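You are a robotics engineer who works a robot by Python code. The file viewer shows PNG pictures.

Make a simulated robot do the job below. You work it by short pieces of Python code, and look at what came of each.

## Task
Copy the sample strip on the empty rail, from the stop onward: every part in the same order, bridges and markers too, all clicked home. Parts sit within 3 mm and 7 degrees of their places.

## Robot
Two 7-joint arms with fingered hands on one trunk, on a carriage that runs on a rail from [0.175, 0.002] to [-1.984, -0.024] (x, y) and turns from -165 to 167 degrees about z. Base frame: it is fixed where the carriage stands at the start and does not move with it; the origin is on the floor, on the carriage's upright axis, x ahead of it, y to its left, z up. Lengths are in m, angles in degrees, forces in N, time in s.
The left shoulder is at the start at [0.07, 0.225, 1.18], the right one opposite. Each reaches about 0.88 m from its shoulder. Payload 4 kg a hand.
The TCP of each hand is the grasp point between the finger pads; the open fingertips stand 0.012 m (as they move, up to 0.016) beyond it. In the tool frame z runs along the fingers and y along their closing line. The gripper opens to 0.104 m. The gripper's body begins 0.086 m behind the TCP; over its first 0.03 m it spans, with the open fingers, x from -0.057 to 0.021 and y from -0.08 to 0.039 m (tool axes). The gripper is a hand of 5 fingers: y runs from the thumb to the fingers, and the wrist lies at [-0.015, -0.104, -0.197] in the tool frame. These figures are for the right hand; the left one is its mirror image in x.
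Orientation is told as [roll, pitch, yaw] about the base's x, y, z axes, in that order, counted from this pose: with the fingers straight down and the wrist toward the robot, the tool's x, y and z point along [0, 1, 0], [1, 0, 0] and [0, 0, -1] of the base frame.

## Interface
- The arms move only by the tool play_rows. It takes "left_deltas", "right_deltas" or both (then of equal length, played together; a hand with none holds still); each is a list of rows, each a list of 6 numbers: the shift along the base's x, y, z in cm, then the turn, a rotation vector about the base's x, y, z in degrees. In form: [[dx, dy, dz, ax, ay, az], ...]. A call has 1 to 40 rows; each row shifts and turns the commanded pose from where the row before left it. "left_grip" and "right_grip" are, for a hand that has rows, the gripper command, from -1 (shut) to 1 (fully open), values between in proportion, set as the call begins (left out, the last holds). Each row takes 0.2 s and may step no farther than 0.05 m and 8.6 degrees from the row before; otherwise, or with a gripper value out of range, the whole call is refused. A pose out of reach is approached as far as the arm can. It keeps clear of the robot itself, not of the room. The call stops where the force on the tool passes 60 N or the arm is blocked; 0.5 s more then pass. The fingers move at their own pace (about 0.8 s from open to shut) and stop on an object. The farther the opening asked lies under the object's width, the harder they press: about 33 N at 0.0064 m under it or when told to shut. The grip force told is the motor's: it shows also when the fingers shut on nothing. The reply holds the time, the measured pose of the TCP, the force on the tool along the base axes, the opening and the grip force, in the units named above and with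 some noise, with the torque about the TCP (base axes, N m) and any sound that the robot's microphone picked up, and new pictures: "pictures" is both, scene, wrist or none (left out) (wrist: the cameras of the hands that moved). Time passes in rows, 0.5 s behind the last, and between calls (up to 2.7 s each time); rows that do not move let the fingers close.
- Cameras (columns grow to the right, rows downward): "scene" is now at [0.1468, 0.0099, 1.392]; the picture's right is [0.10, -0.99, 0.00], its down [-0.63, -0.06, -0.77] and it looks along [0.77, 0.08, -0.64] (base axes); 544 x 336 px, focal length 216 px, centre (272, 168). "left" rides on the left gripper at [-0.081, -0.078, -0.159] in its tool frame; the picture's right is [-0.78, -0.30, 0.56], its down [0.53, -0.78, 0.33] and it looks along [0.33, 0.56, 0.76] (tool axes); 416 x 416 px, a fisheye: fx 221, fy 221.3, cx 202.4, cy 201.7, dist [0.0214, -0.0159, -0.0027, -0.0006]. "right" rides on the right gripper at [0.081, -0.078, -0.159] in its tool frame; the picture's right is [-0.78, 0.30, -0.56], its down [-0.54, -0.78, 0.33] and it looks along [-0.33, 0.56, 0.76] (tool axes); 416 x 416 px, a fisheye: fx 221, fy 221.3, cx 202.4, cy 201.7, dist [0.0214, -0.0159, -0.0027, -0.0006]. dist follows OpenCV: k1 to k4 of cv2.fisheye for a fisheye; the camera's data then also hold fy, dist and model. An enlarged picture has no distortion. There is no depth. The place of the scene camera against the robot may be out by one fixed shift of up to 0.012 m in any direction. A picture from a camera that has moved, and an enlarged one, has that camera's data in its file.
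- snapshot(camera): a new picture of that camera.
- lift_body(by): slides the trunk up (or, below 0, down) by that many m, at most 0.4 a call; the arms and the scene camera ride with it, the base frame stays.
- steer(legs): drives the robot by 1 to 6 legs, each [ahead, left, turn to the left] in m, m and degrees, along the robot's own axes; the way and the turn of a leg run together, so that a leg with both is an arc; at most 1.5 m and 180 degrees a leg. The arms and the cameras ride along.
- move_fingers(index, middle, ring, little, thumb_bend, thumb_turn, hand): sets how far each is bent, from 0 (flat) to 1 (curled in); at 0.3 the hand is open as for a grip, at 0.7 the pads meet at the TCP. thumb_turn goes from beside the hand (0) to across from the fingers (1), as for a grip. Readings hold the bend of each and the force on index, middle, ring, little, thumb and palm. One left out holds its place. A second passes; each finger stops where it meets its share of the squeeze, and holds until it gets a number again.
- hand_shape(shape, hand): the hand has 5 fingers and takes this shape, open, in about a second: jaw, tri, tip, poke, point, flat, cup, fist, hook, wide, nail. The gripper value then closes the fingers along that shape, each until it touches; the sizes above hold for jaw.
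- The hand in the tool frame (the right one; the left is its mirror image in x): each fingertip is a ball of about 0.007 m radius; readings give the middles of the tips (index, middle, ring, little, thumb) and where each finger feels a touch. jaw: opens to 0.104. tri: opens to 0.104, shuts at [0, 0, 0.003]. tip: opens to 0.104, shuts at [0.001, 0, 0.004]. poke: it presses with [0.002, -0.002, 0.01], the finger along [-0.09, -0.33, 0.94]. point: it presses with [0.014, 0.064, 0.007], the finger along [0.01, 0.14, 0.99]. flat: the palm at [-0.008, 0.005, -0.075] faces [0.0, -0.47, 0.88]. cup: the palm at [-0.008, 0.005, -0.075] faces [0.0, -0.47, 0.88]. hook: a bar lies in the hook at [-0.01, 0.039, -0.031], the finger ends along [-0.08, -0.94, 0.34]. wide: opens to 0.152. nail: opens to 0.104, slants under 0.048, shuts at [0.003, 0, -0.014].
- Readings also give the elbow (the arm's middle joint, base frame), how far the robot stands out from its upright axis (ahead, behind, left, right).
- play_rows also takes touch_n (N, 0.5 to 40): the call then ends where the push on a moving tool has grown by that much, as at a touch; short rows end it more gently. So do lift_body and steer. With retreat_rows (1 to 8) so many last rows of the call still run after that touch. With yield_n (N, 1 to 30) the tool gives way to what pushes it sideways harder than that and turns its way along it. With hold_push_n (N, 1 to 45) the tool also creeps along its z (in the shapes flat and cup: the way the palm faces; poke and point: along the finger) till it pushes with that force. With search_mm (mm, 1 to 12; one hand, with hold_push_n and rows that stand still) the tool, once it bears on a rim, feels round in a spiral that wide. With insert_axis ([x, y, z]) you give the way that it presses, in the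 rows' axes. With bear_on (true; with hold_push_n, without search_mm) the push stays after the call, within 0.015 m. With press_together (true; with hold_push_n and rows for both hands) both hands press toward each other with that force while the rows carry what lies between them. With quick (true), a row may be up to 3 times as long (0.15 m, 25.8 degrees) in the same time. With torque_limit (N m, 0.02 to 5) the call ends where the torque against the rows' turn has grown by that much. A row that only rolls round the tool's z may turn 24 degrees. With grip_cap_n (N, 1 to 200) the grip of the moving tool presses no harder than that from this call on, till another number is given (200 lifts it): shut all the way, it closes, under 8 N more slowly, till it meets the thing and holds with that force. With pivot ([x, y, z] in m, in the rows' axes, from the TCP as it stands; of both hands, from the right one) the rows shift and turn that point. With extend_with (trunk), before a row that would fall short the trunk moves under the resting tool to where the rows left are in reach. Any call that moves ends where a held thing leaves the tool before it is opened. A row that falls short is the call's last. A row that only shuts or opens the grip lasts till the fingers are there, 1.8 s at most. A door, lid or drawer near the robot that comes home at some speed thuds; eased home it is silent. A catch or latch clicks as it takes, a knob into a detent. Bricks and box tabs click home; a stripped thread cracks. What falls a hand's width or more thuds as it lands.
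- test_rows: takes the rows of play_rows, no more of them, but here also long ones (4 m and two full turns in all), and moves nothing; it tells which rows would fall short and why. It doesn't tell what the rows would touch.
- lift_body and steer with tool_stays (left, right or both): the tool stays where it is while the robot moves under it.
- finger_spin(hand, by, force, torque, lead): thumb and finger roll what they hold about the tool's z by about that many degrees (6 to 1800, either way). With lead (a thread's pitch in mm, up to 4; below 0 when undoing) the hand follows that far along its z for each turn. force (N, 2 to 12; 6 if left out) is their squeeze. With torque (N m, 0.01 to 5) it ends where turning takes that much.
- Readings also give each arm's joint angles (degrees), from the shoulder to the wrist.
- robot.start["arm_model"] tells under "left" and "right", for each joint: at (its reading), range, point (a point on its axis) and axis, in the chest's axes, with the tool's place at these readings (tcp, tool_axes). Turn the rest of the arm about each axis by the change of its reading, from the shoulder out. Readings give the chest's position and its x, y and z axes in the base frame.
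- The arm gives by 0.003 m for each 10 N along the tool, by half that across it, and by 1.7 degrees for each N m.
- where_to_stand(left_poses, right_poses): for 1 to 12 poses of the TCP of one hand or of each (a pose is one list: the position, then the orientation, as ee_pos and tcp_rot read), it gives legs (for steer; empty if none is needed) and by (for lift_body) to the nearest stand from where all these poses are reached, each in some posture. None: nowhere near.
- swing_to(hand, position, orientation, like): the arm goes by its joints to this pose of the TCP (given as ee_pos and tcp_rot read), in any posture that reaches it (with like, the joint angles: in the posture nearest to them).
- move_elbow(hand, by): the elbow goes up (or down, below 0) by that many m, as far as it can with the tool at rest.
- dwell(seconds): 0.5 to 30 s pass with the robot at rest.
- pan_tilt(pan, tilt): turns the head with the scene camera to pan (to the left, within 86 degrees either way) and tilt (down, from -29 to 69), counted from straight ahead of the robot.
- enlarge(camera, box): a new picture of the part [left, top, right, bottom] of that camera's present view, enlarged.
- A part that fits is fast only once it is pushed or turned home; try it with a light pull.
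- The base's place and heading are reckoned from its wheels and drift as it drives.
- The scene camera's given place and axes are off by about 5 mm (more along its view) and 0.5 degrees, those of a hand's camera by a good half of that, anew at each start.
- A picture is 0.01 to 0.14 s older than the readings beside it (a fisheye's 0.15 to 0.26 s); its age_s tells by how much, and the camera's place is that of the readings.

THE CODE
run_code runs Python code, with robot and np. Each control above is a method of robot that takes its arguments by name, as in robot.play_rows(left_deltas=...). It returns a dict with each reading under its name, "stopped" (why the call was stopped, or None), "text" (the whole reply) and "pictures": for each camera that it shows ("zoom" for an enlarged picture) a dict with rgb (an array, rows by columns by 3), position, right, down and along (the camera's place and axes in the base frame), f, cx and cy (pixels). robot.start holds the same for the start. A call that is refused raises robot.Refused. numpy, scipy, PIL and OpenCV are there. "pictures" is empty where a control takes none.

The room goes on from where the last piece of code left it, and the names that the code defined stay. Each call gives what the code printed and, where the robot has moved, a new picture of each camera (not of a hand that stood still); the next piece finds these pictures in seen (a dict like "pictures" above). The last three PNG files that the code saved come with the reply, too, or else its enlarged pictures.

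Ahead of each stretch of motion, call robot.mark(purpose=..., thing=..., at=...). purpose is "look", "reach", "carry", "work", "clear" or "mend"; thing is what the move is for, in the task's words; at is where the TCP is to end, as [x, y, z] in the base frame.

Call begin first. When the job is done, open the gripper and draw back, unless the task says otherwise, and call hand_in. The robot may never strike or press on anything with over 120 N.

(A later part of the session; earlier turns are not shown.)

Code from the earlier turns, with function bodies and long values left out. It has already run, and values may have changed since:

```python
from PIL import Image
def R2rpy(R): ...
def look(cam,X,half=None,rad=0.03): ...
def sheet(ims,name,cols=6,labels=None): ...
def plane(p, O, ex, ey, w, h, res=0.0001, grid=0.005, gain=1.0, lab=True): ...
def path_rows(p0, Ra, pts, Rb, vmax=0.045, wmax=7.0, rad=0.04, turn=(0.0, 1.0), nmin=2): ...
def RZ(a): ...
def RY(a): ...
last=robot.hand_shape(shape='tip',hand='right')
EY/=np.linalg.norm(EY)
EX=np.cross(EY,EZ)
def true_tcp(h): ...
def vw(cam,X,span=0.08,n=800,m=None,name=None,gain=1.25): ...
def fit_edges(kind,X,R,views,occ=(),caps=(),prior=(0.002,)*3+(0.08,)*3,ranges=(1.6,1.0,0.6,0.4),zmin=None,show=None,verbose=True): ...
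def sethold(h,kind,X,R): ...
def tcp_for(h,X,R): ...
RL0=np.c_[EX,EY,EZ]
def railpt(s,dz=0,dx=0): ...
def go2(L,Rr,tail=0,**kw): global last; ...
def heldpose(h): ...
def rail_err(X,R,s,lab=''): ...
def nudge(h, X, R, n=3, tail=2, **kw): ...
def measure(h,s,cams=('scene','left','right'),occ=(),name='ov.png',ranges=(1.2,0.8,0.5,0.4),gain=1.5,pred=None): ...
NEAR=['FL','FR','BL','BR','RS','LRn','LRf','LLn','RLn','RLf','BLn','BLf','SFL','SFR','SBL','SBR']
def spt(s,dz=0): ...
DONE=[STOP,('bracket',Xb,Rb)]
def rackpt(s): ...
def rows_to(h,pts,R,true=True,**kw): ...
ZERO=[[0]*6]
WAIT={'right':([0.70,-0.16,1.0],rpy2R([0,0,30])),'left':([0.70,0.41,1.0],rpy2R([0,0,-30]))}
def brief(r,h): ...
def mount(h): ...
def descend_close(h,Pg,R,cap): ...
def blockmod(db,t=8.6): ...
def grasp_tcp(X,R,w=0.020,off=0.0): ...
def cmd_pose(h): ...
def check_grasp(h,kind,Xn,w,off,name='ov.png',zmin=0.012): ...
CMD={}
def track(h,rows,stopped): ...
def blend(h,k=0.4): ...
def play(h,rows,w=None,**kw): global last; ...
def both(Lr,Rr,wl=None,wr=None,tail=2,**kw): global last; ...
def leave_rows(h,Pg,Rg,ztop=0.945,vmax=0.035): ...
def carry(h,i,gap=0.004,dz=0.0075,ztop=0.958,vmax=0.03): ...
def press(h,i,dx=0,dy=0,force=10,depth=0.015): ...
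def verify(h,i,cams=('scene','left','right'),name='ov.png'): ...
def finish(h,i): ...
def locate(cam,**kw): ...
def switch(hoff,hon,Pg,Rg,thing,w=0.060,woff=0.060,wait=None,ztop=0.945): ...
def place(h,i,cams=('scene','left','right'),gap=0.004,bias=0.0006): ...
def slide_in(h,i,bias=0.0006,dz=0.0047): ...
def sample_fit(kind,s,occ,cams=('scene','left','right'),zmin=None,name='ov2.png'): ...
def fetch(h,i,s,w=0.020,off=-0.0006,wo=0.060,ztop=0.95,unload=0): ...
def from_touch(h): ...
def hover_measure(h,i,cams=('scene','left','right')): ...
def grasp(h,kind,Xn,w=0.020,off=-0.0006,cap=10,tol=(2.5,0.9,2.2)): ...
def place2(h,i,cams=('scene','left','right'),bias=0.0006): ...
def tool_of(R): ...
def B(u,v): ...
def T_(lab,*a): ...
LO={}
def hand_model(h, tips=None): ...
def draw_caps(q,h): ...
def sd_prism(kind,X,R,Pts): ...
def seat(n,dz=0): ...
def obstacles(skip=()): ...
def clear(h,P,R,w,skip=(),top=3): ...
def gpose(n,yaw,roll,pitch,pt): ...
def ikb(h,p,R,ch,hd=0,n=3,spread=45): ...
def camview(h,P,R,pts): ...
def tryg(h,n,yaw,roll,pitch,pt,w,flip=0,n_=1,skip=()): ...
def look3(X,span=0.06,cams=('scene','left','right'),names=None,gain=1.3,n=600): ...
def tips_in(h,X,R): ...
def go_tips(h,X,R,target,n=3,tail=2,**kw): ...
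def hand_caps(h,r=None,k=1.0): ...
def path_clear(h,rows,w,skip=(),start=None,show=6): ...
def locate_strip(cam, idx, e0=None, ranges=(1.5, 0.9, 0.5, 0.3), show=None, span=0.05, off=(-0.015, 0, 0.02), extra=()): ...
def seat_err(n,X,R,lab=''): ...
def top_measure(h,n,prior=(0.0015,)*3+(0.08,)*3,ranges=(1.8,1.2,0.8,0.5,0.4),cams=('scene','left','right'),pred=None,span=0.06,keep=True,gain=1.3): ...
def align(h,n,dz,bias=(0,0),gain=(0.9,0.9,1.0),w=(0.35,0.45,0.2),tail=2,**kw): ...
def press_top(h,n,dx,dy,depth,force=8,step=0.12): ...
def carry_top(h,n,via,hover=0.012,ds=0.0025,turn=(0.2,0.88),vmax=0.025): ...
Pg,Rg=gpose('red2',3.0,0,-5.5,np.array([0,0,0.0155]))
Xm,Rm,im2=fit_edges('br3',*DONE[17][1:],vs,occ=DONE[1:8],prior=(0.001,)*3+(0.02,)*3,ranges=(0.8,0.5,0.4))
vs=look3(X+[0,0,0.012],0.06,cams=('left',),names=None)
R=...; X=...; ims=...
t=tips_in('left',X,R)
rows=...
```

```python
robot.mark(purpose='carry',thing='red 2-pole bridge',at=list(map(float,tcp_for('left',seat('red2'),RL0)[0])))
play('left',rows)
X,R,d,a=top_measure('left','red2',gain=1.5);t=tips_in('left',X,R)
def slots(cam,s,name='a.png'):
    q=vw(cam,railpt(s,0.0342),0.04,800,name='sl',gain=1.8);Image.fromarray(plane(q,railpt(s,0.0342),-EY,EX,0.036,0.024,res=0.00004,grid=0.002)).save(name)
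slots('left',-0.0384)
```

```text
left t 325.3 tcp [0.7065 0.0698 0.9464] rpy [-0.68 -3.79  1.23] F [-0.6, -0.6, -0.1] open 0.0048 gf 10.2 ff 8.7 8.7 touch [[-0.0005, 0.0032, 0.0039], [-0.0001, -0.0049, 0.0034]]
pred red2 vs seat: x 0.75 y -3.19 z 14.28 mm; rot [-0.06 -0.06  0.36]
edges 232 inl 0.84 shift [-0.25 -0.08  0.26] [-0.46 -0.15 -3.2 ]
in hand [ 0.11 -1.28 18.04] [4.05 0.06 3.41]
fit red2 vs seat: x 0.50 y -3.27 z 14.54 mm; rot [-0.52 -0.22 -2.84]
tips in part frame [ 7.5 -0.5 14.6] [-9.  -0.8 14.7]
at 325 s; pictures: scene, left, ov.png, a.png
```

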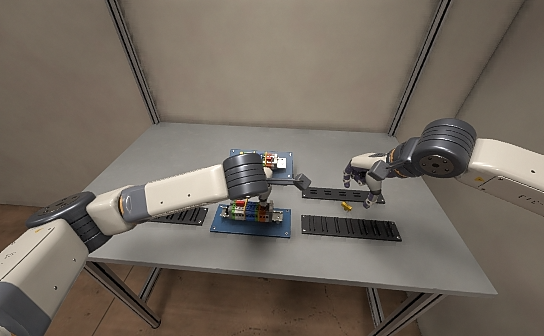

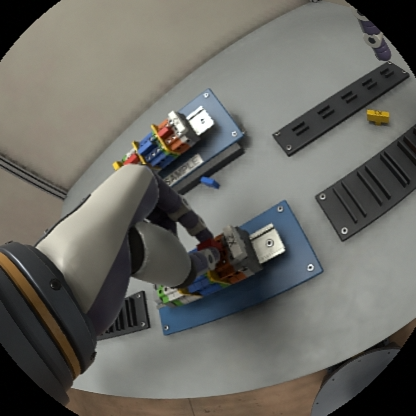

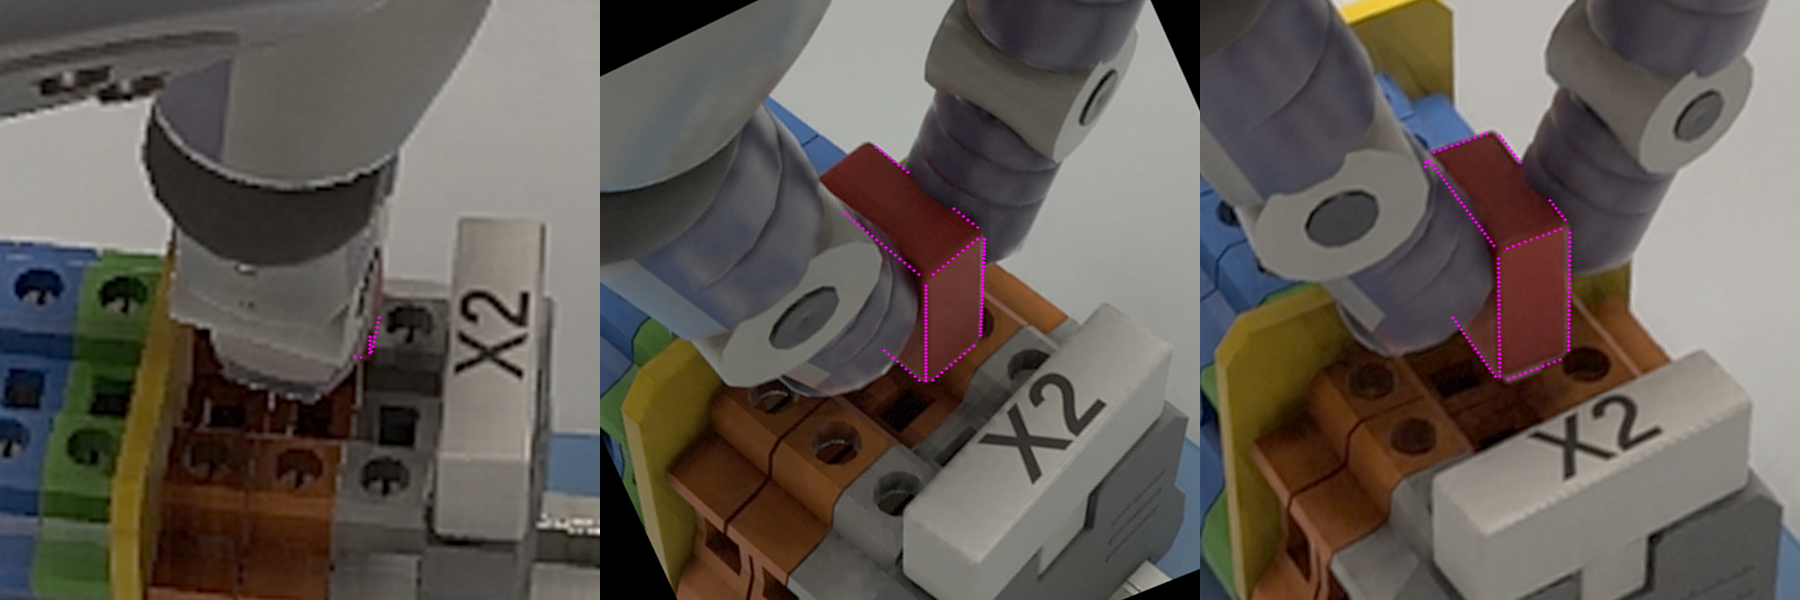

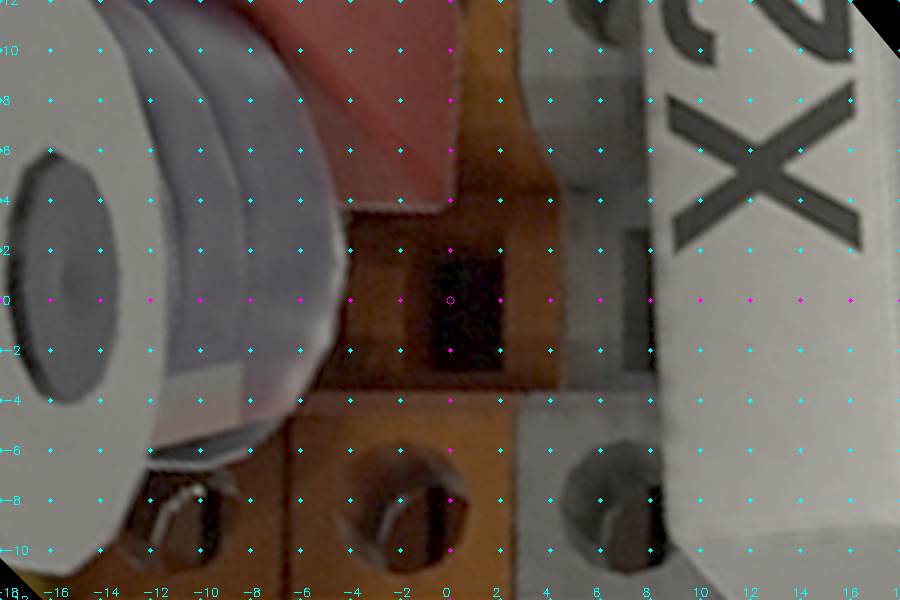

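```python
align('left','red2',0.0056,bias=(0,-0.0002),gain=(0.8,0.8,0.8))
X,R,d,a=top_measure('left','red2',prior=(0.001,)*3+(0.03,)*3,ranges=(1.2,0.8,0.5,0.4),gain=1.6);t=tips_in('left',X,R)
```

```text
align [-0.49  2.94 -8.94] [0.42 0.18 2.27]
left t 326.4 tcp [0.7052 0.0732 0.9358] rpy [-0.56 -3.84  3.73] F [-0.2, -0.3, 0.3] open 0.0048 gf 9.6 ff 8.8 8.8 touch [[-0.0014, 0.0038, 0.0038], [0.0004, -0.0054, 0.0024]]
pred red2 vs seat: x 0.17 y -0.08 z 3.37 mm; rot [-0.12  0.28 -0.94]
edges 216 inl 0.76 shift [ 0.06  0.17 -0.37] [-0.7   0.26 -0.63]
in hand [ 0.27 -0.96 18.41] [ 4.33 -0.65  4.01]
fit red2 vs seat: x 0.23 y 0.08 z 3.01 mm; rot [-0.82  0.54 -1.56]
tips in part frame [ 7.1 -0.8 15. ] [-9.3 -1.3 15. ]
at 326 s; pictures: scene, left, ov.png
```

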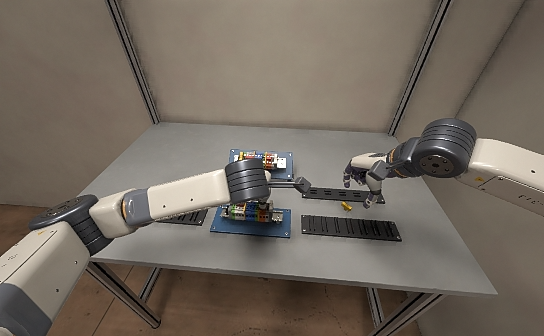

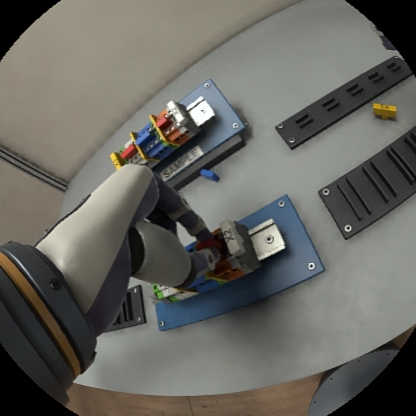

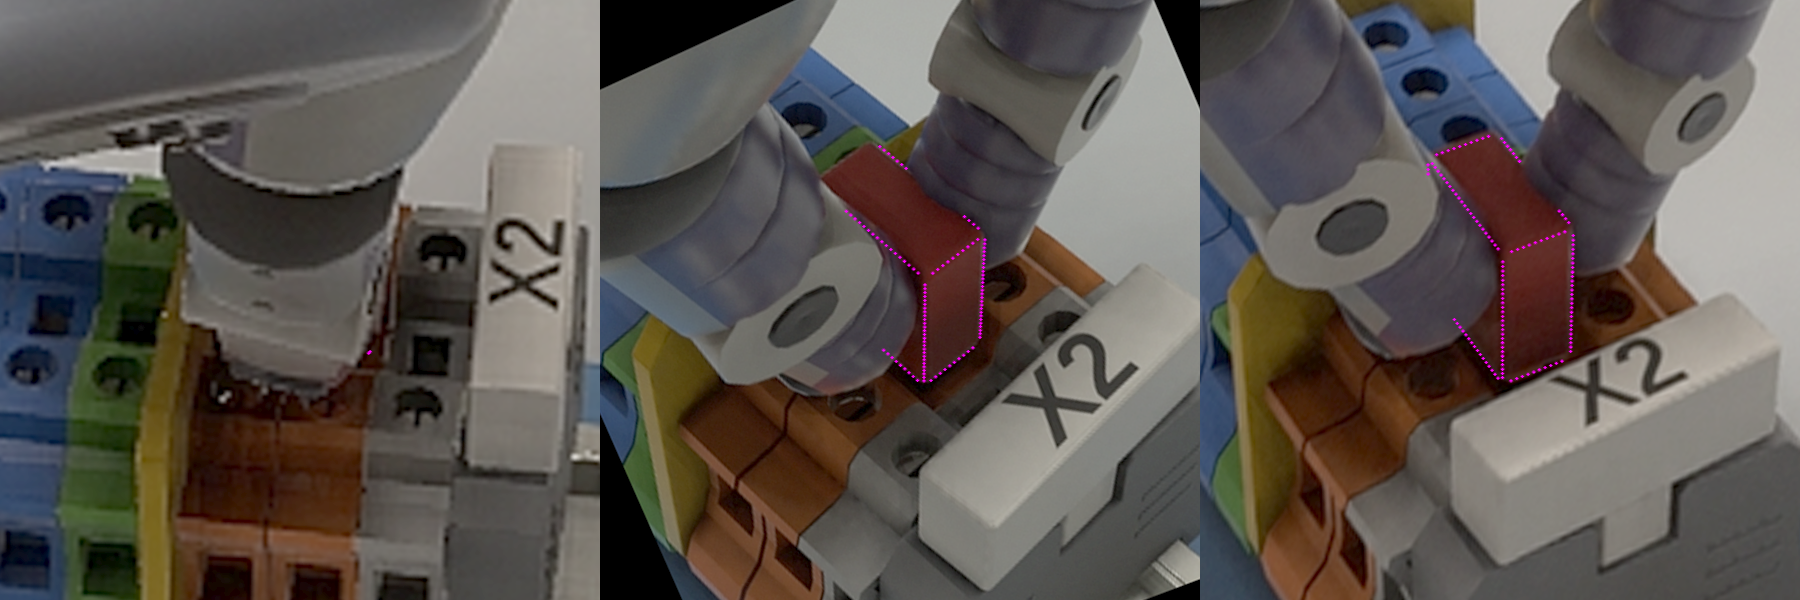

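```python
ok=press_top('left','red2',-0.2,-0.1,0.006,force=7,step=0.1)
X,R,d,a=top_measure('left','red2',prior=(0.001,)*3+(0.03,)*3,ranges=(1.2,0.8,0.5,0.4),gain=1.6);t=tips_in('left',X,R)
```

```text
left t 328.3 tcp [0.7037 0.072  0.9322] rpy [-0.64 -3.81  3.58] F [0.4, 0.1, 4.8] open 0.0051 gf 10.1 ff 10.0 13.6 touch [[-0.0006, 0.0032, 0.0045], [-0.0021, -0.0071, 0.0053]]
pred red2 vs seat: x -1.35 y -0.42 z -0.68 mm; rot [-1.11  0.47 -1.14]
edges 205 inl 0.85 shift [ 0.17 -0.93  1.09] [-0.53  0.46 -1.03]
in hand [-0.65 -1.96 17.33] [ 4.81 -1.21  5.02]
fit red2 vs seat: x -1.19 y -1.33 z 0.43 mm; rot [-1.64  0.93 -2.16]
tips in part frame [ 9.2  0.  14. ] [-9.3 -0.8 14.1]
at 328 s; pictures: scene, left, ov.png
```

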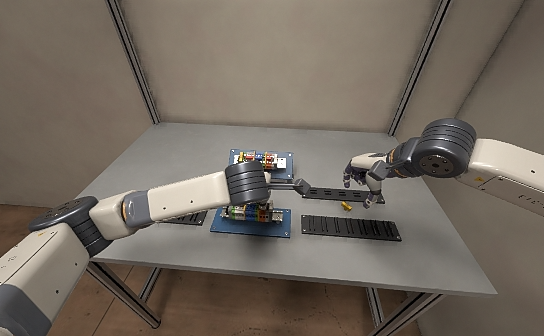

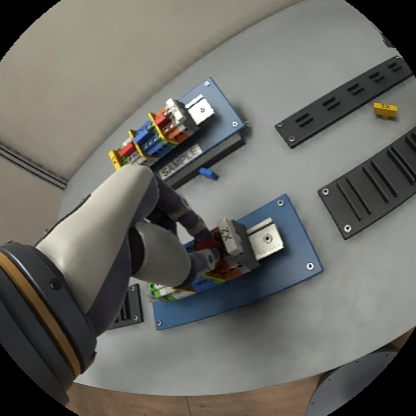

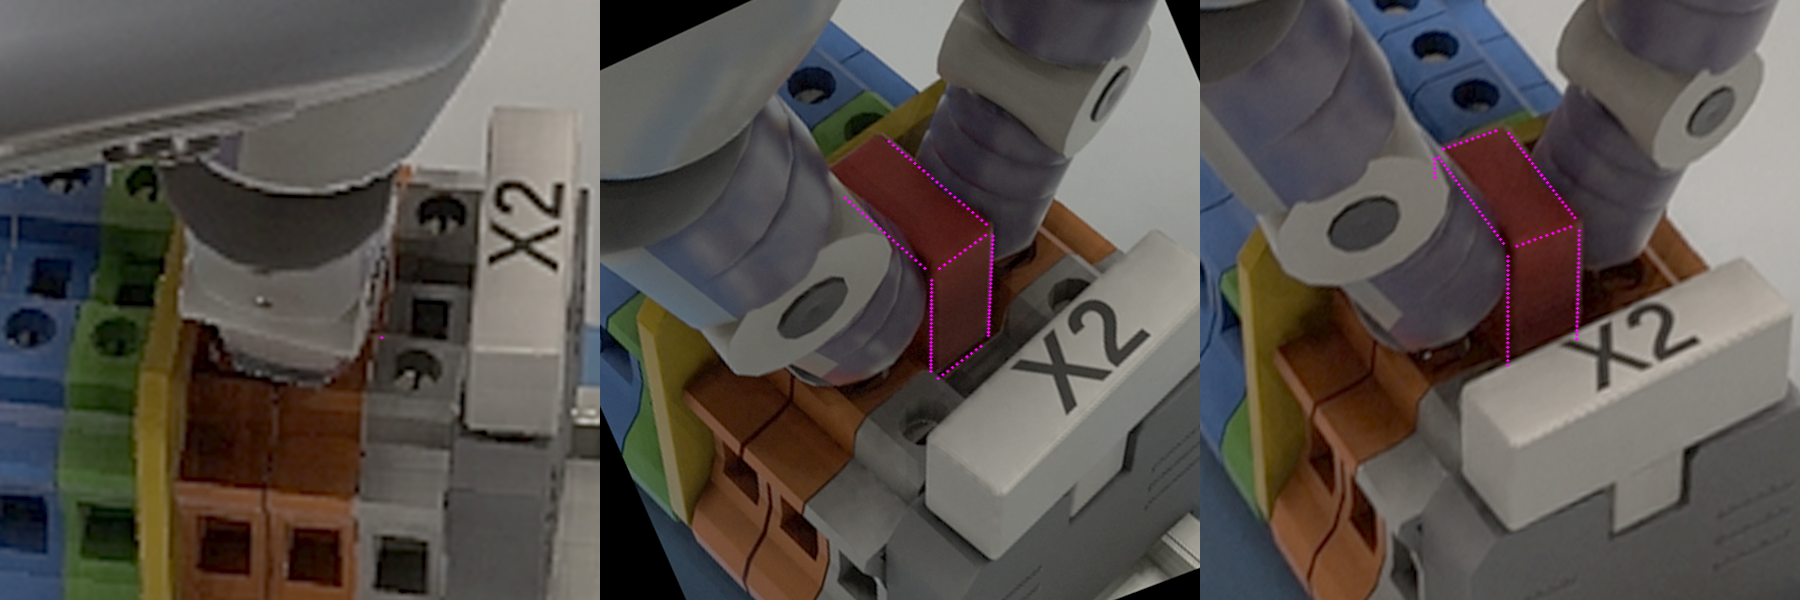

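```python
robot.mark(purpose='mend',thing='red 2-pole bridge, gripped higher so the thumb clears the blocks',at=list(map(float,true_tcp('left')[0]+[0,0,0.002])))
play('left',[[0.03,0.01,0.2,0,0,0],[0.05,0.02,0.15,0,0,0],[0.04,0.02,0.11,0,0,0]]+ZERO,w=0.0125)
X,R,d,a=top_measure('left','red2',prior=(0.0007,0.0007,0.001)+(0.02,)*3,ranges=(1.0,0.6,0.4),pred=(seat('red2',0.0002)-EY*0.0003,RL0),keep=False,gain=1.6);t=tips_in('left',X,R)
```

```text
left t 329.6 tcp [0.7069 0.0744 0.9341] rpy [-0.54 -3.77  3.46] F [0.3, -0.5, -0.3] open 0.0148 gf 0.0 ff 0.1 0.0 touch []
pred red2 vs seat: x 0.00 y -0.30 z 0.20 mm; rot [0. 0. 0.]
edges 266 inl 0.86 shift [-0.09 -0.78  0.96] [-0.35  0.36 -0.19]
fit red2 vs seat: x -0.09 y -1.08 z 1.16 mm; rot [-0.35  0.36 -0.19]
tips in part frame [14.4  2.  15.3] [-12.3   0.2  14.7]
at 330 s; pictures: scene, left, ov.png
```

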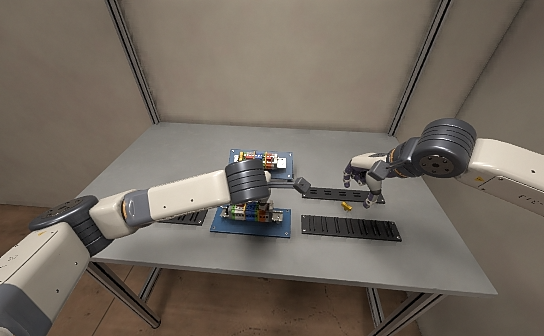

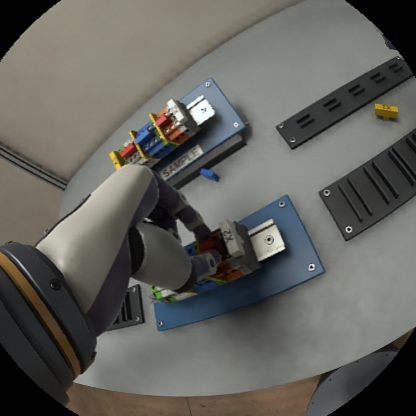

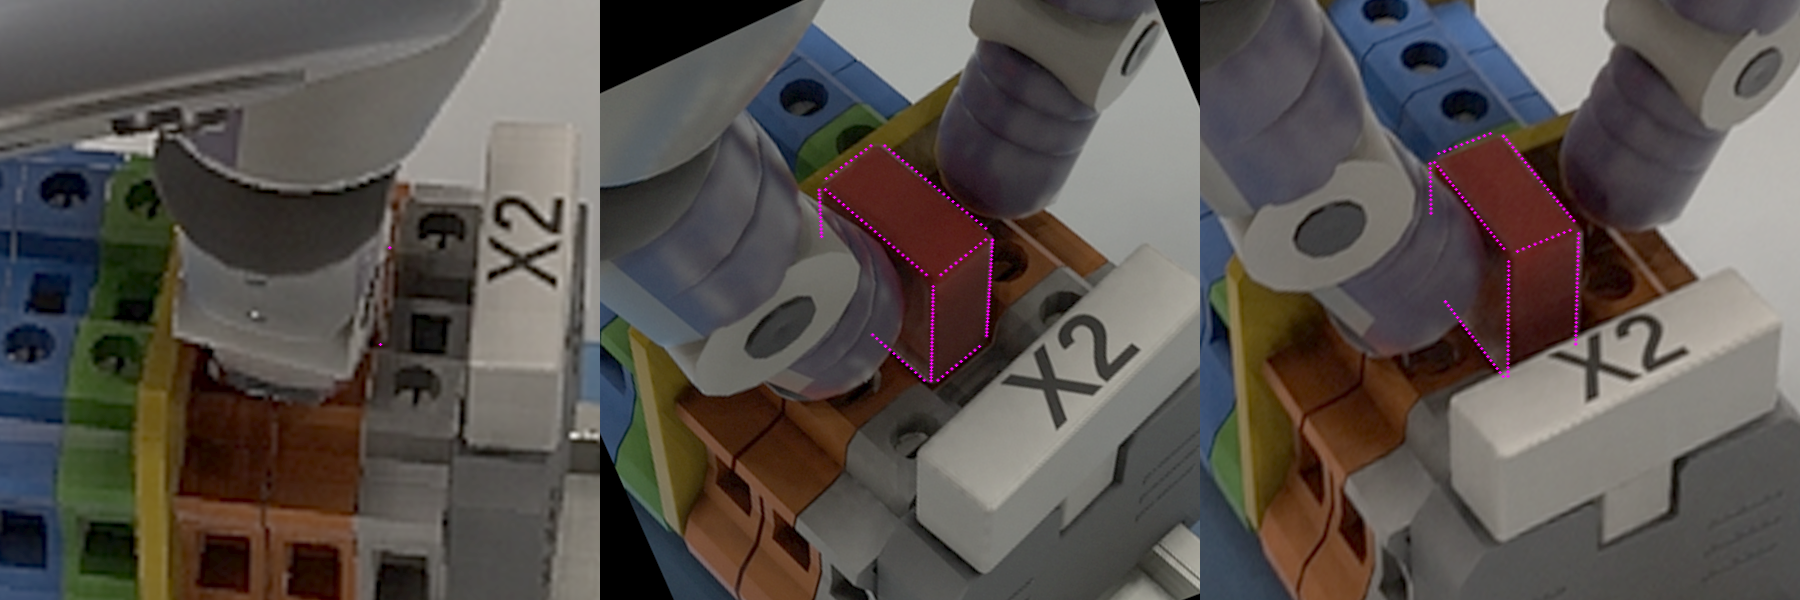

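```python
play('left',[[-0.02,-0.08,0.06,0,0,0]]+ZERO*3,w=0.0,grip_cap_n=10)
if 'snap' not in last['text']:
    locate('left',names=NEAR);tips_in('left',X,R);sethold('left','br2',X,R)
    ok=press_top('left','red2',0,0,0.004,force=7,step=0.1)
X,R,d,a=top_measure('left','red2',prior=(0.0007,0.0005,0.001)+(0.015,)*3,ranges=(0.8,0.5,0.4),pred=(seat('red2',0.0001)-EY*0.0003,RL0),keep=False,gain=1.6);t=tips_in('left',X,R)
```

```text
left t 330.9 tcp [0.7056 0.0727 0.9351] rpy [-0.5  -3.68  3.44] F [-0.8, -0.5, 0.2] open 0.0053 gf 10.3 ff 8.3 9.0 touch [[-0.0005, 0.0056, 0.0032], [0.0003, -0.0038, 0.0043]]
tips in part frame [10.1  0.4 15.6] [-7.8  0.5 16.1]
in hand [-1.17 -2.29 19.2 ] [4.13 0.08 3.08]
left t 332.3 tcp [0.7047 0.0731 0.9334] rpy [-0.55 -3.94  3.65] F [-0.9, 1.8, 4.8] open 0.0052 gf 10.0 ff 8.9 10.5 touch [[-0.0011, 0.0053, 0.0032], [-0.0001, -0.0039, 0.0033]]
   >> heard: snap
pred red2 vs seat: x 0.00 y -0.30 z 0.10 mm; rot [0. 0. 0.]
edges 210 inl 0.83 shift [ 0.26 -0.15  0.18] [-0.09 -0.34  0.16]
fit red2 vs seat: x 0.26 y -0.45 z 0.28 mm; rot [-0.09 -0.34  0.16]
tips in part frame [ 9.4 -0.7 14.6] [-8.5 -0.5 15.3]
at 332 s; pictures: scene, left, ov.png
```

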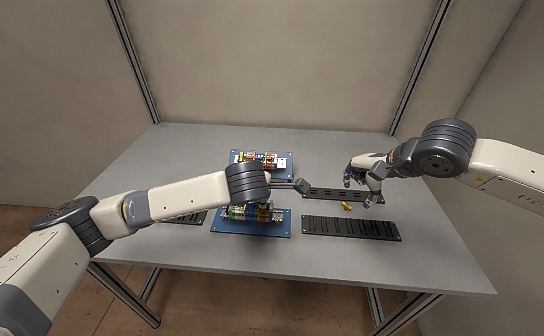

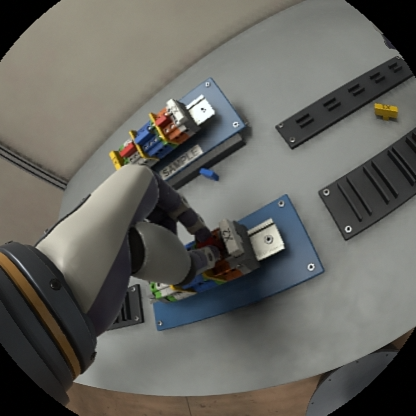

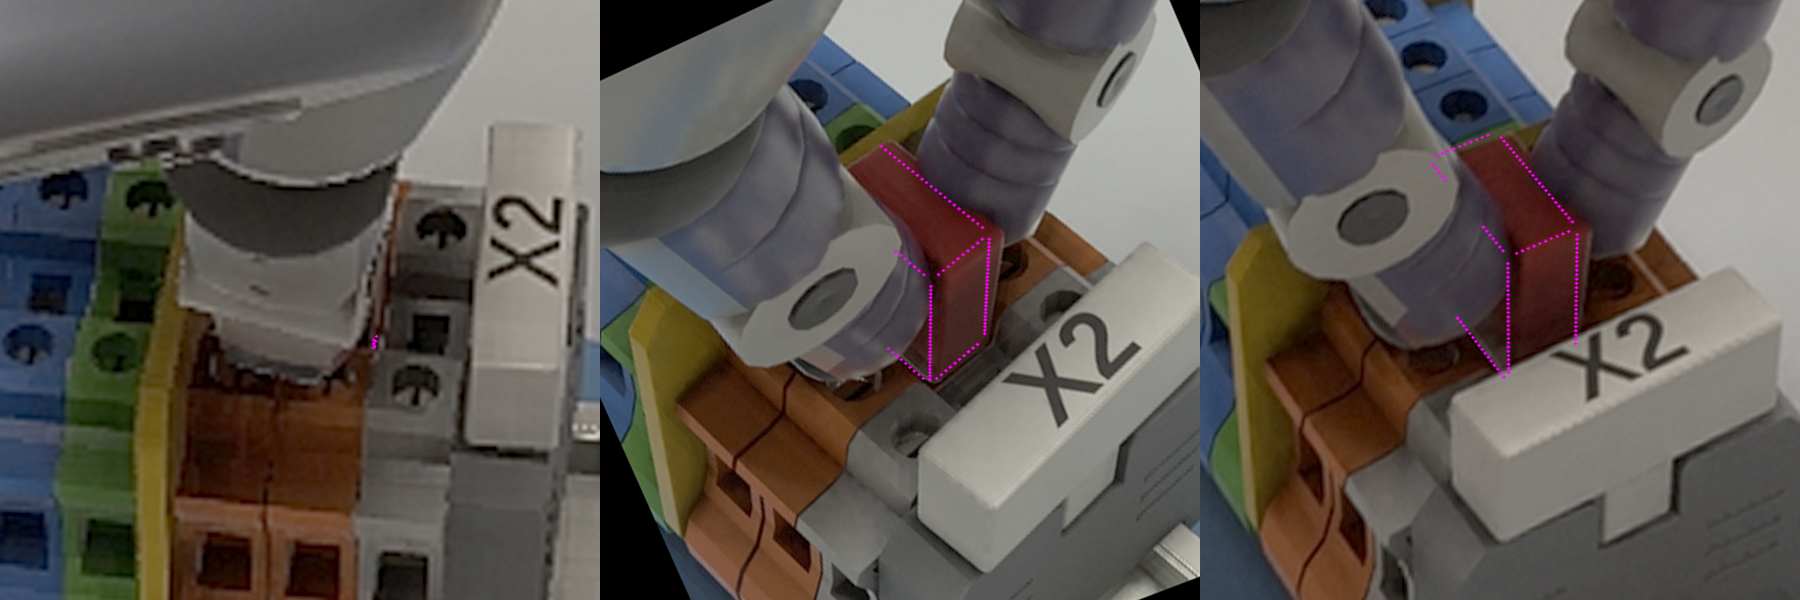

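```python
X,R,d,a=top_measure('left','red2',prior=(0.0007,0.0005,0.0005)+(0.02,0.08,0.03),ranges=(1.2,0.8,0.5,0.4),pred=(seat('red2',0.0002)-EY*0.0004+EX*0.0003,RL0@RY(3)),keep=False,gain=1.9,span=0.045);t=tips_in('left',X,R)
```

```text
pred red2 vs seat: x 0.30 y -0.40 z 0.20 mm; rot [ 0.  3. -0.]
edges 229 inl 0.73 shift [-0.17 -0.51  0.08] [-0.92  1.19 -0.93]
fit red2 vs seat: x 0.13 y -0.91 z 0.29 mm; rot [-0.95  4.19 -0.91]
tips in part frame [ 8.4 -0.3 15.3] [-9.6 -0.4 14.6]
at 332 s; pictures: ov.png
```

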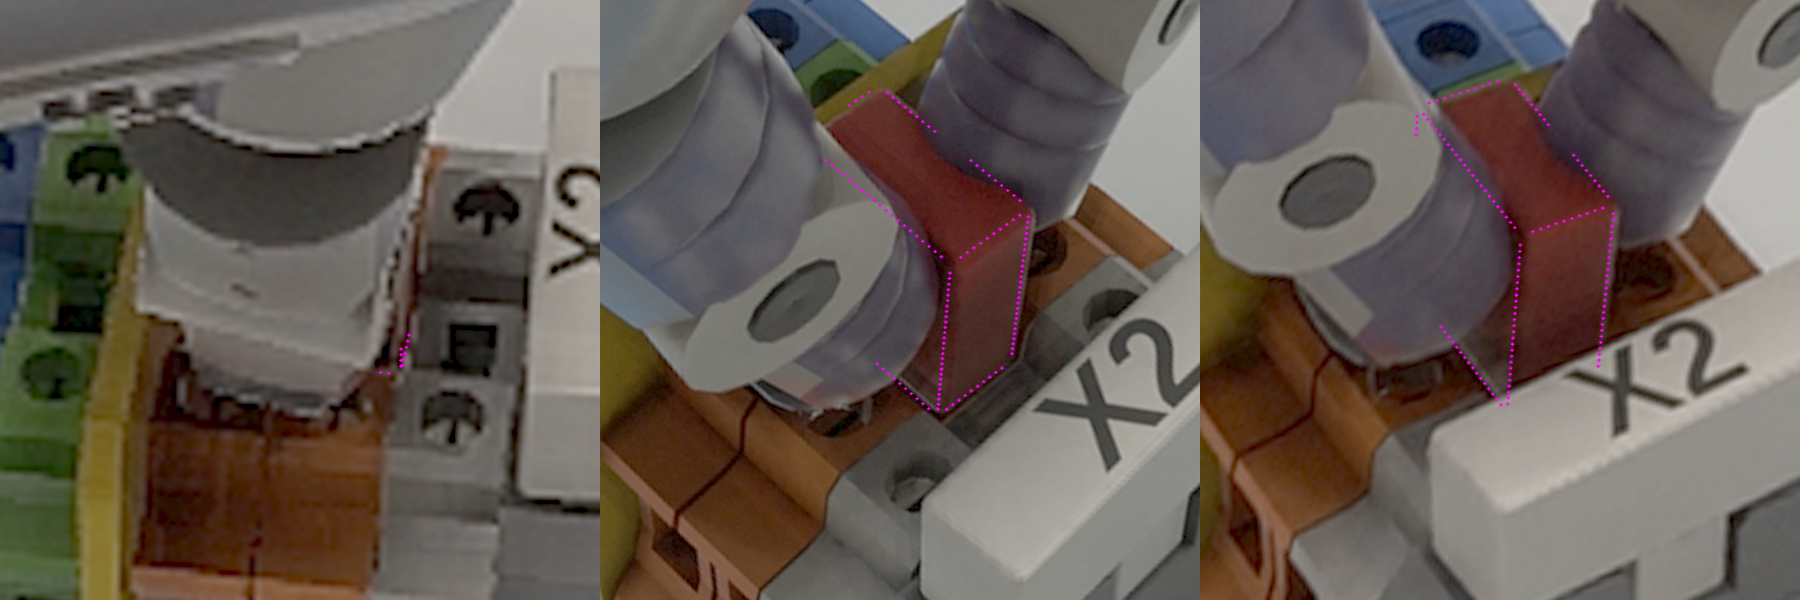

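```python
play('left',[[-0.08,0,0,0,-0.5,0],[-0.08,0,0,0,-0.5,0]]+ZERO)
X,R,d,a=top_measure('left','red2',prior=(0.0007,0.0005,0.0005)+(0.02,0.08,0.03),ranges=(1.2,0.8,0.5,0.4),pred=(seat('red2',0.0002)-EY*0.0005+EX*0.0001,RL0@RY(2)),keep=False,gain=1.9,span=0.045);t=tips_in('left',X,R)
```

```text
left t 332.9 tcp [0.704  0.074  0.9328] rpy [-0.71 -4.7   3.8 ] F [-1.1, 1.9, 5.0] open 0.0052 gf 10.1 ff 9.2 10.0 touch [[-0.0005, 0.0049, 0.0037], [0.0003, -0.0037, 0.0038]]
pred red2 vs seat: x 0.10 y -0.50 z 0.20 mm; rot [ 0.  2. -0.]
edges 230 inl 0.88 shift [-0.07  0.25 -0.19] [ 0.33 -0.33  0.75]
fit red2 vs seat: x 0.03 y -0.25 z 0.02 mm; rot [0.35 1.67 0.74]
tips in part frame [ 8.  -0.3 15. ] [-9.9  0.1 14.9]
at 333 s; pictures: scene, ov.png
```

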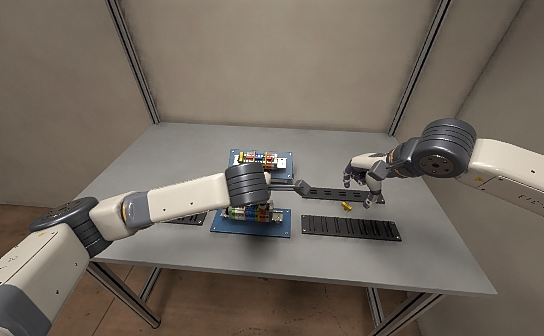

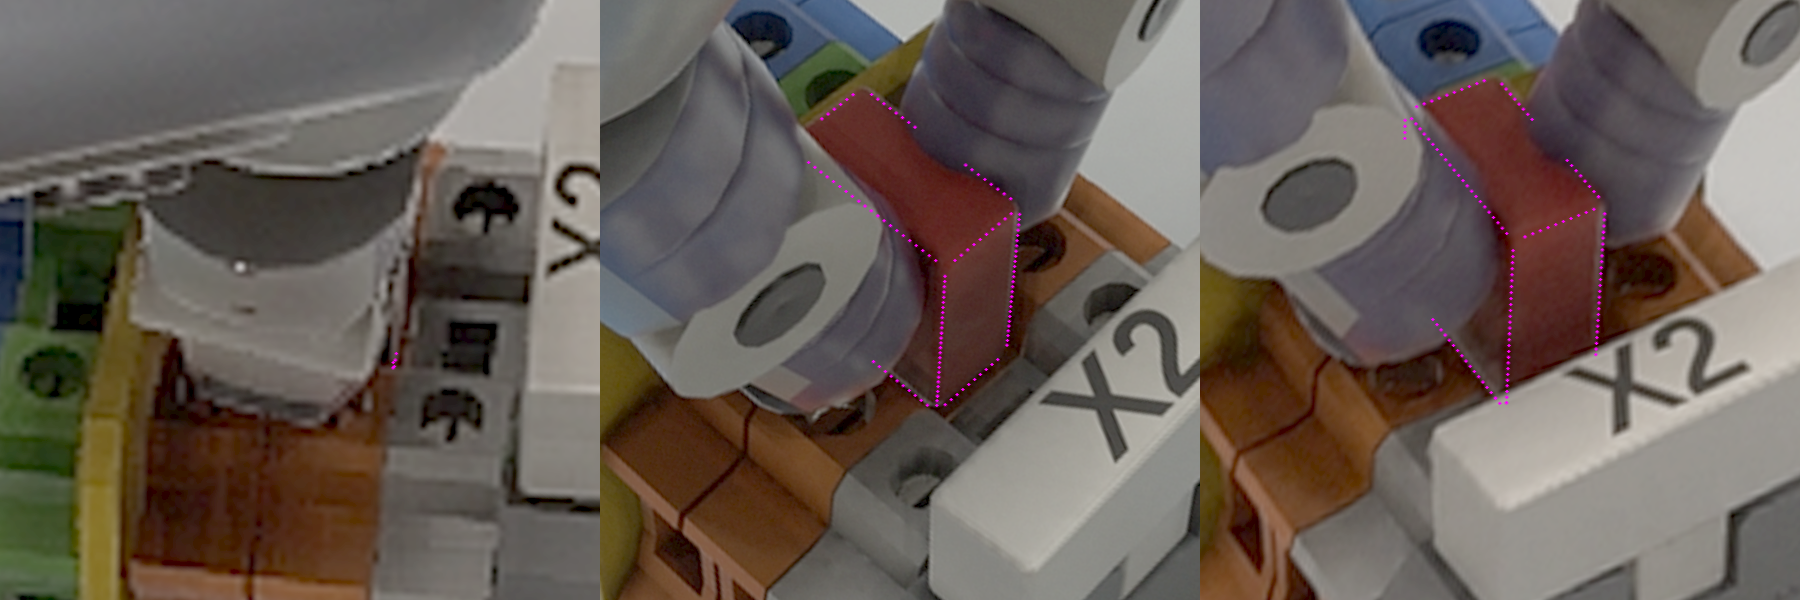

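```python
DONE.append(('br2',X.copy(),R.copy()))
Pg,Rg=gpose('x1',44.2,-13,-2,np.array([0,0,0.008]))
CMD['left']=true_tcp('left');P,R=CMD['left']
ra=[[0,0,0.2,0,0,0]]+ZERO+path_rows(P,R,[[P[0],P[1],0.985],WAIT['left'][0]],WAIT['left'][1],vmax=0.04,rad=0.03,turn=(0.2,1))
path_clear('left',ra,0.02,skip=('table',))
CMD['right']=true_tcp('right');P,R=CMD['right'];rb=path_rows(P,R,[Pg+[-0.008,0.006,0.065],Pg+[-0.002,0.003,0.021]],Rg,vmax=0.022,turn=(0,0.6));rb=ZERO*max(3,len(ra)-len(rb))+rb
path_clear('right',rb,0.043,skip=('table',))
robot.mark(purpose='reach',thing='X1 marker',at=list(map(float,Pg)))
both(ra,rb,wl=0.02,wr=0.043)
X,R=LO['x1'];vs=look3(X+[0,0,0.008],0.07,cams=('scene','right'),names=None)
X,R,ims=fit_edges('marker',X,R,vs,caps=hand_caps('right'),prior=(0.001,0.001,0.0005,0.003,0.003,0.03),ranges=(1.0,0.6,0.4))
print(X,R2rpy(tool_of(R)),last['right_joint angles']);tips_in('right',X,R)
locate('left',names=NEAR)
vs=[vw(c,seat('red2',0.008),0.06,600) for c in ('scene','left','right') if look(c,seat('red2')) is not None]
Xm,Rm,im2=fit_edges('br2',*DONE[18][1:],vs,occ=DONE[9:17],prior=(0.001,)*3+(0.04,)*3,ranges=(1.0,0.6,0.4));seat_err('red2',Xm,Rm)
sheet(ims+im2,'ov.png',3)
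```

```text
0:2 w_plate11/ttip | 1:2 w_plate11/ttip | 2:8 w_br218/ttip |
11:25 x1/ttip | 12:14 x1/ttip | 13:11 x1/ttip |
16 rows
left t 336.2 tcp [0.7029 0.4105 0.9996] rpy [ -0.12  -0.07 -30.47] F [-0.3, 0.2, -0.2] open 0.0214 gf 0.0 ff 0.1 0.0 touch []
right t 336.2 tcp [ 0.7791 -0.1759  0.8908] rpy [-12.97  -1.87  44.77] F [0.4, 0.3, 0.3] open 0.0393 gf 0.0 ff 0.0 0.0 touch []
edges 458 inl 0.91 shift [-0.11  0.03  0.08] [-0.06 -0.   -0.22]
[ 0.7775 -0.181   0.8574] [-0.2383  0.0266 43.9943] [74.9, 49.3, -86.9, 100.7, -121.4, 46.9, -168.5]
tips in part frame [30.6  2.9 29.3] [-26.7   2.4  29.1]
edges 236 inl 0.88 shift [-0.05  0.03  0.2 ] [-1.15 -2.48 -0.93]
 red2 vs seat: x -0.02 y -0.22 z 0.22 mm; rot [-0.8  -0.81 -0.18]
at 336 s; pictures: scene, right, left, ov.png
```

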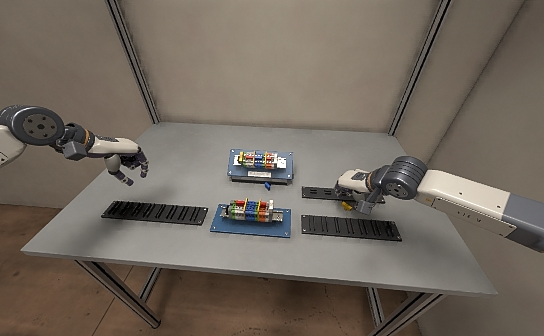

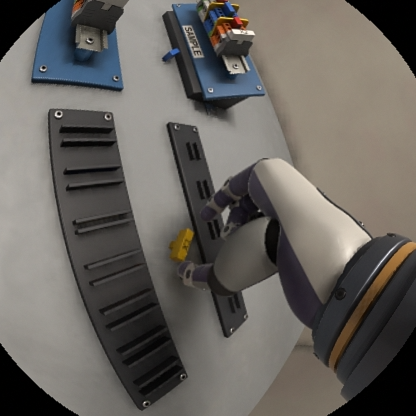

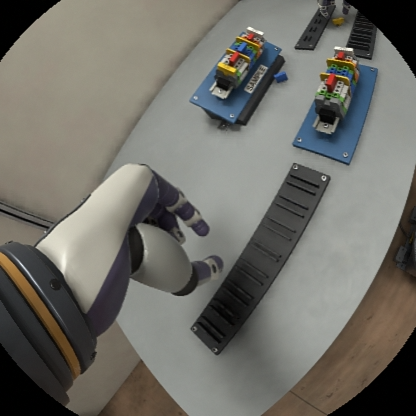

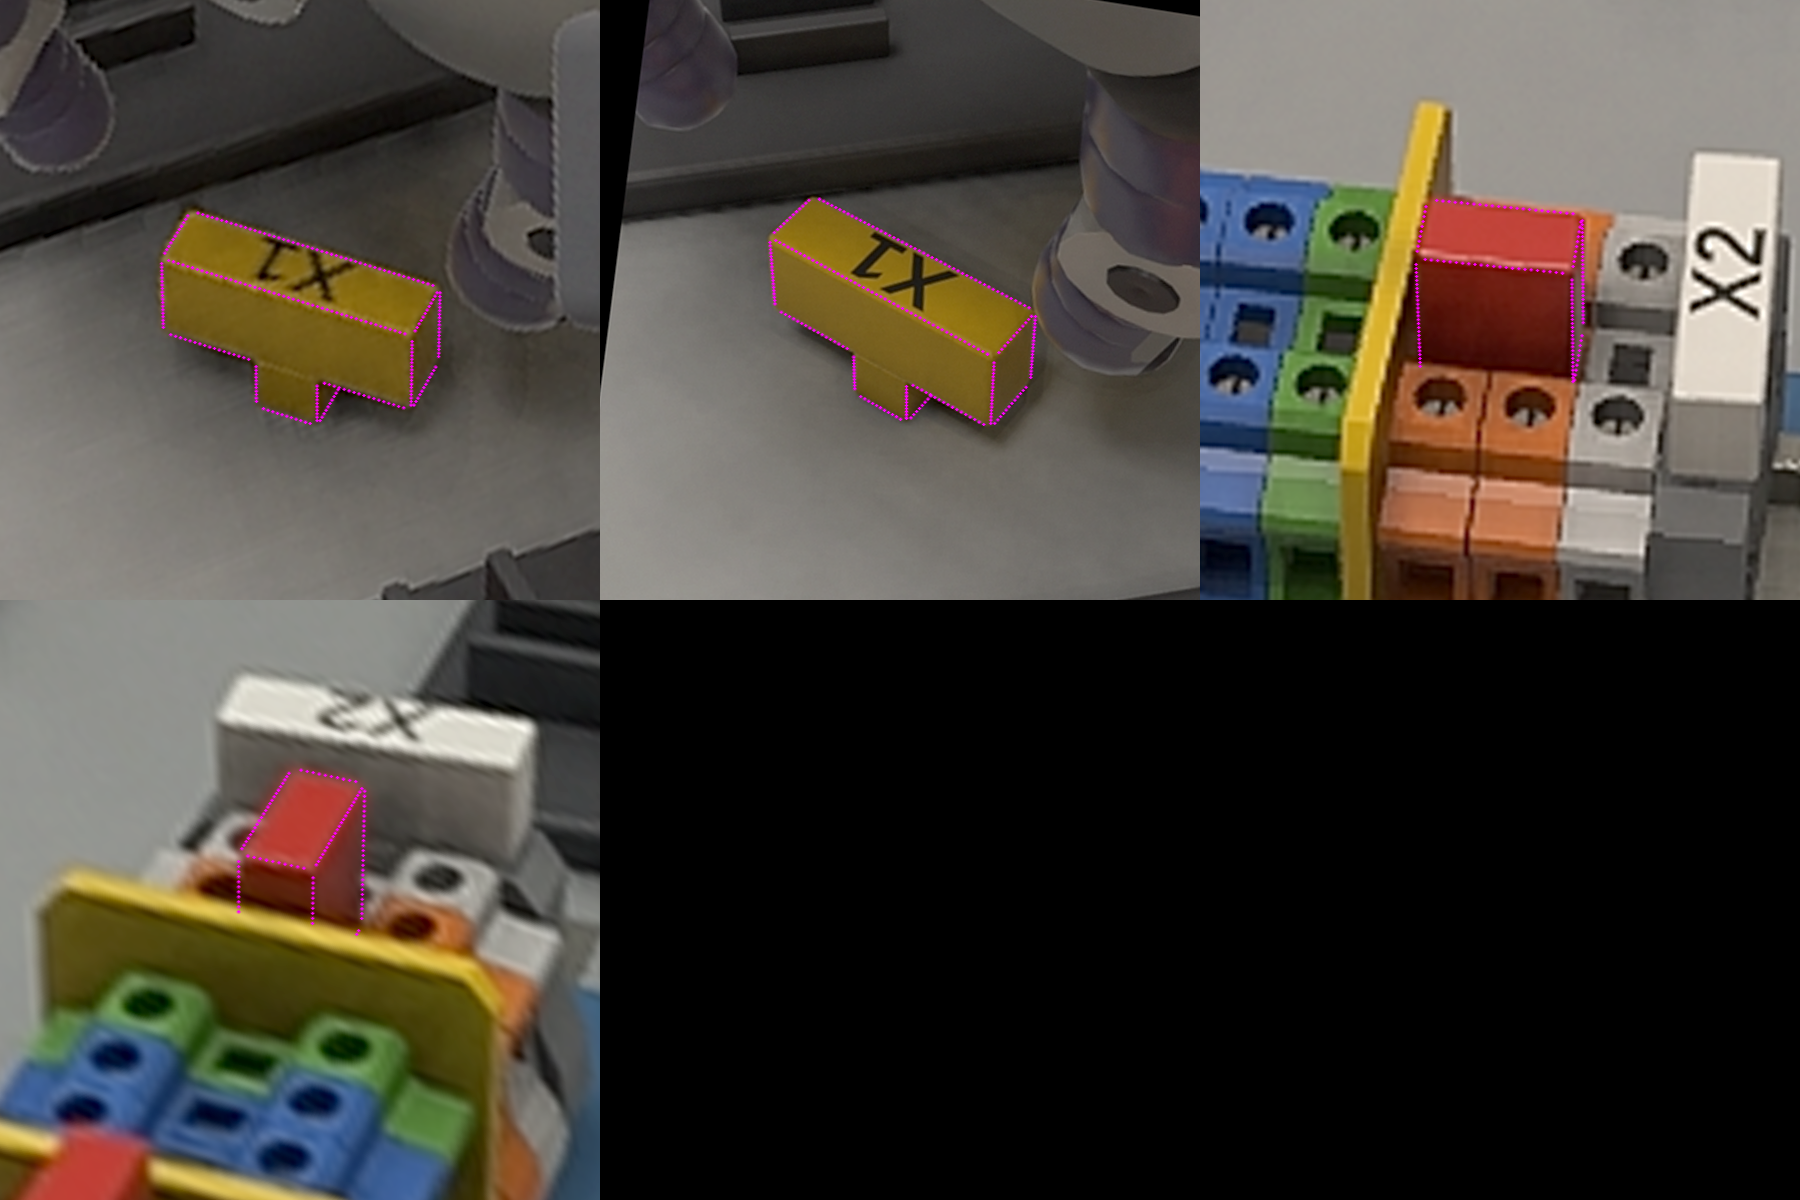

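```python
DONE[18]=('br2',Xm,Rm);LO['x1']=(X,R)
go_tips('right',X,R,(0.4,0.7,9.2),n=3,touch_n=3)
vs=look3(X+[0,0,0.006],0.07,cams=('scene','right'),names=None)
X,R,ims=fit_edges('marker',X,R,vs,caps=hand_caps('right'),prior=(0.001,0.001,0.0003,0.003,0.003,0.02),ranges=(1.0,0.6,0.4),show='ov.png')
print(X,R2rpy(tool_of(R)));t=tips_in('right',X,R)
```

```text
tips in part frame [30.6  2.9 29.3] [-26.7   2.4  29.1]
right t 337.6 tcp [ 0.7776 -0.179   0.8697] rpy [-13.02  -1.93  44.84] F [-0.7, -0.4, -0.6] open 0.0393 gf 0.0 ff 0.0 0.0 touch []
edges 459 inl 0.85 shift [-0.03  0.11  0.1 ] [ 0.01 -0.07 -0.05]
[ 0.7774 -0.1809  0.8575] [-0.2319 -0.0386 43.9397]
tips in part frame [27.8  0.7  8. ] [-29.5   0.2   7.7]
at 338 s; pictures: scene, right, ov.png
```

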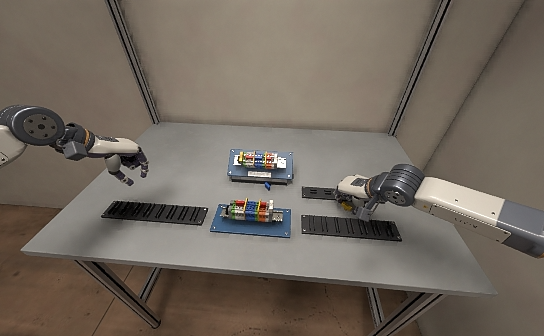

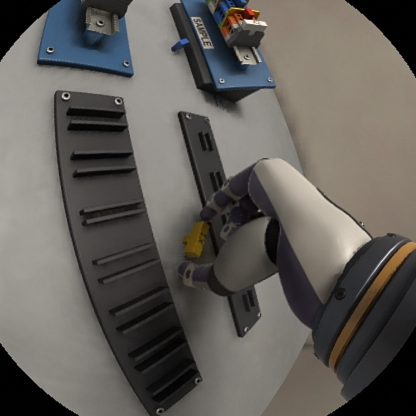

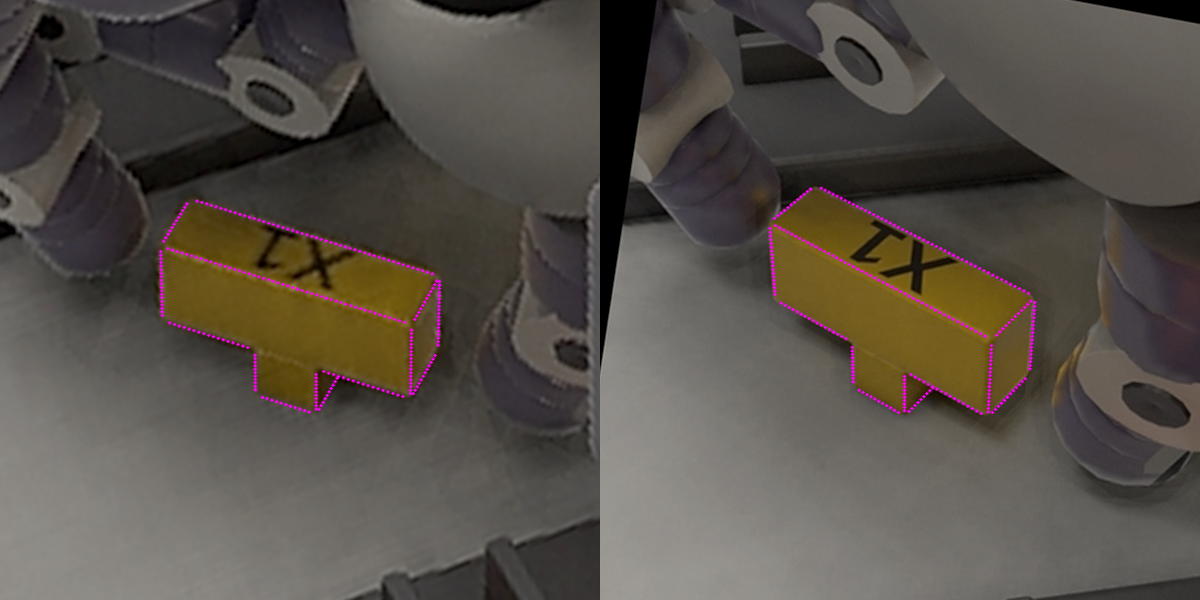

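```python
d=R@np.array([0.12,0.0,0.12])
play('right',[list(d)+[0,0,0]]+ZERO*3,w=0.0,grip_cap_n=10)
vs=look3(X+[0,0,0.006],0.07,cams=('scene','right'),names=None)
X,R,ims=fit_edges('marker',X,R,vs,caps=hand_caps('right'),prior=(0.002,0.001,0.001,0.06,0.05,0.05),ranges=(1.8,1.2,0.8,0.5,0.4),show='ov.png')
print(X,R2rpy(tool_of(R)));t=tips_in('right',X,R);sethold('right','marker',X,R)
assert min(last['right_finger forces'][0],last['right_finger forces'][4])>5
del LO['x1']
rows=carry_top('right','x1',lambda P,Ph:[[P[0]-0.006,P[1]+0.012,0.965],[Ph[0]+0.002,Ph[1]-0.03,0.975],Ph+[0,0,0.012]],hover=0.0135,ds=0.001,turn=(0.05,0.7),vmax=0.035)
```

```text
right t 338.9 tcp [ 0.7778 -0.1783  0.8715] rpy [-12.97  -1.89  44.85] F [1.3, 0.7, -0.5] open 0.0271 gf 10.5 ff 9.1 9.1 touch [[0.0007, 0.0151, 0.0032], [-0.0005, -0.0173, 0.0026]]
edges 427 inl 0.93 shift [-0.1  -0.08  0.31] [2.57 1.31 0.36]
[ 0.7773 -0.181   0.8578] [ 2.3398  1.2664 44.3198]
tips in part frame [20.5  1.1  9.2] [-21.5   1.1   8.2]
in hand [ 1.27 -1.53 12.24] [ 3.25 15.29  0.21]
[0.704  0.1666 0.943 ] [-15.3132  -3.1816   1.2796]
0:22 brack/itip | 13:19 w_br317/ttip | 14:13 w_br317/ttip | 15:11 w_br317/ttip | 16:11 w_br317/ttip | 17:11 w_br317/ttip |
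18 every row is in reach
at 339 s; pictures: scene, right, ov.png
```

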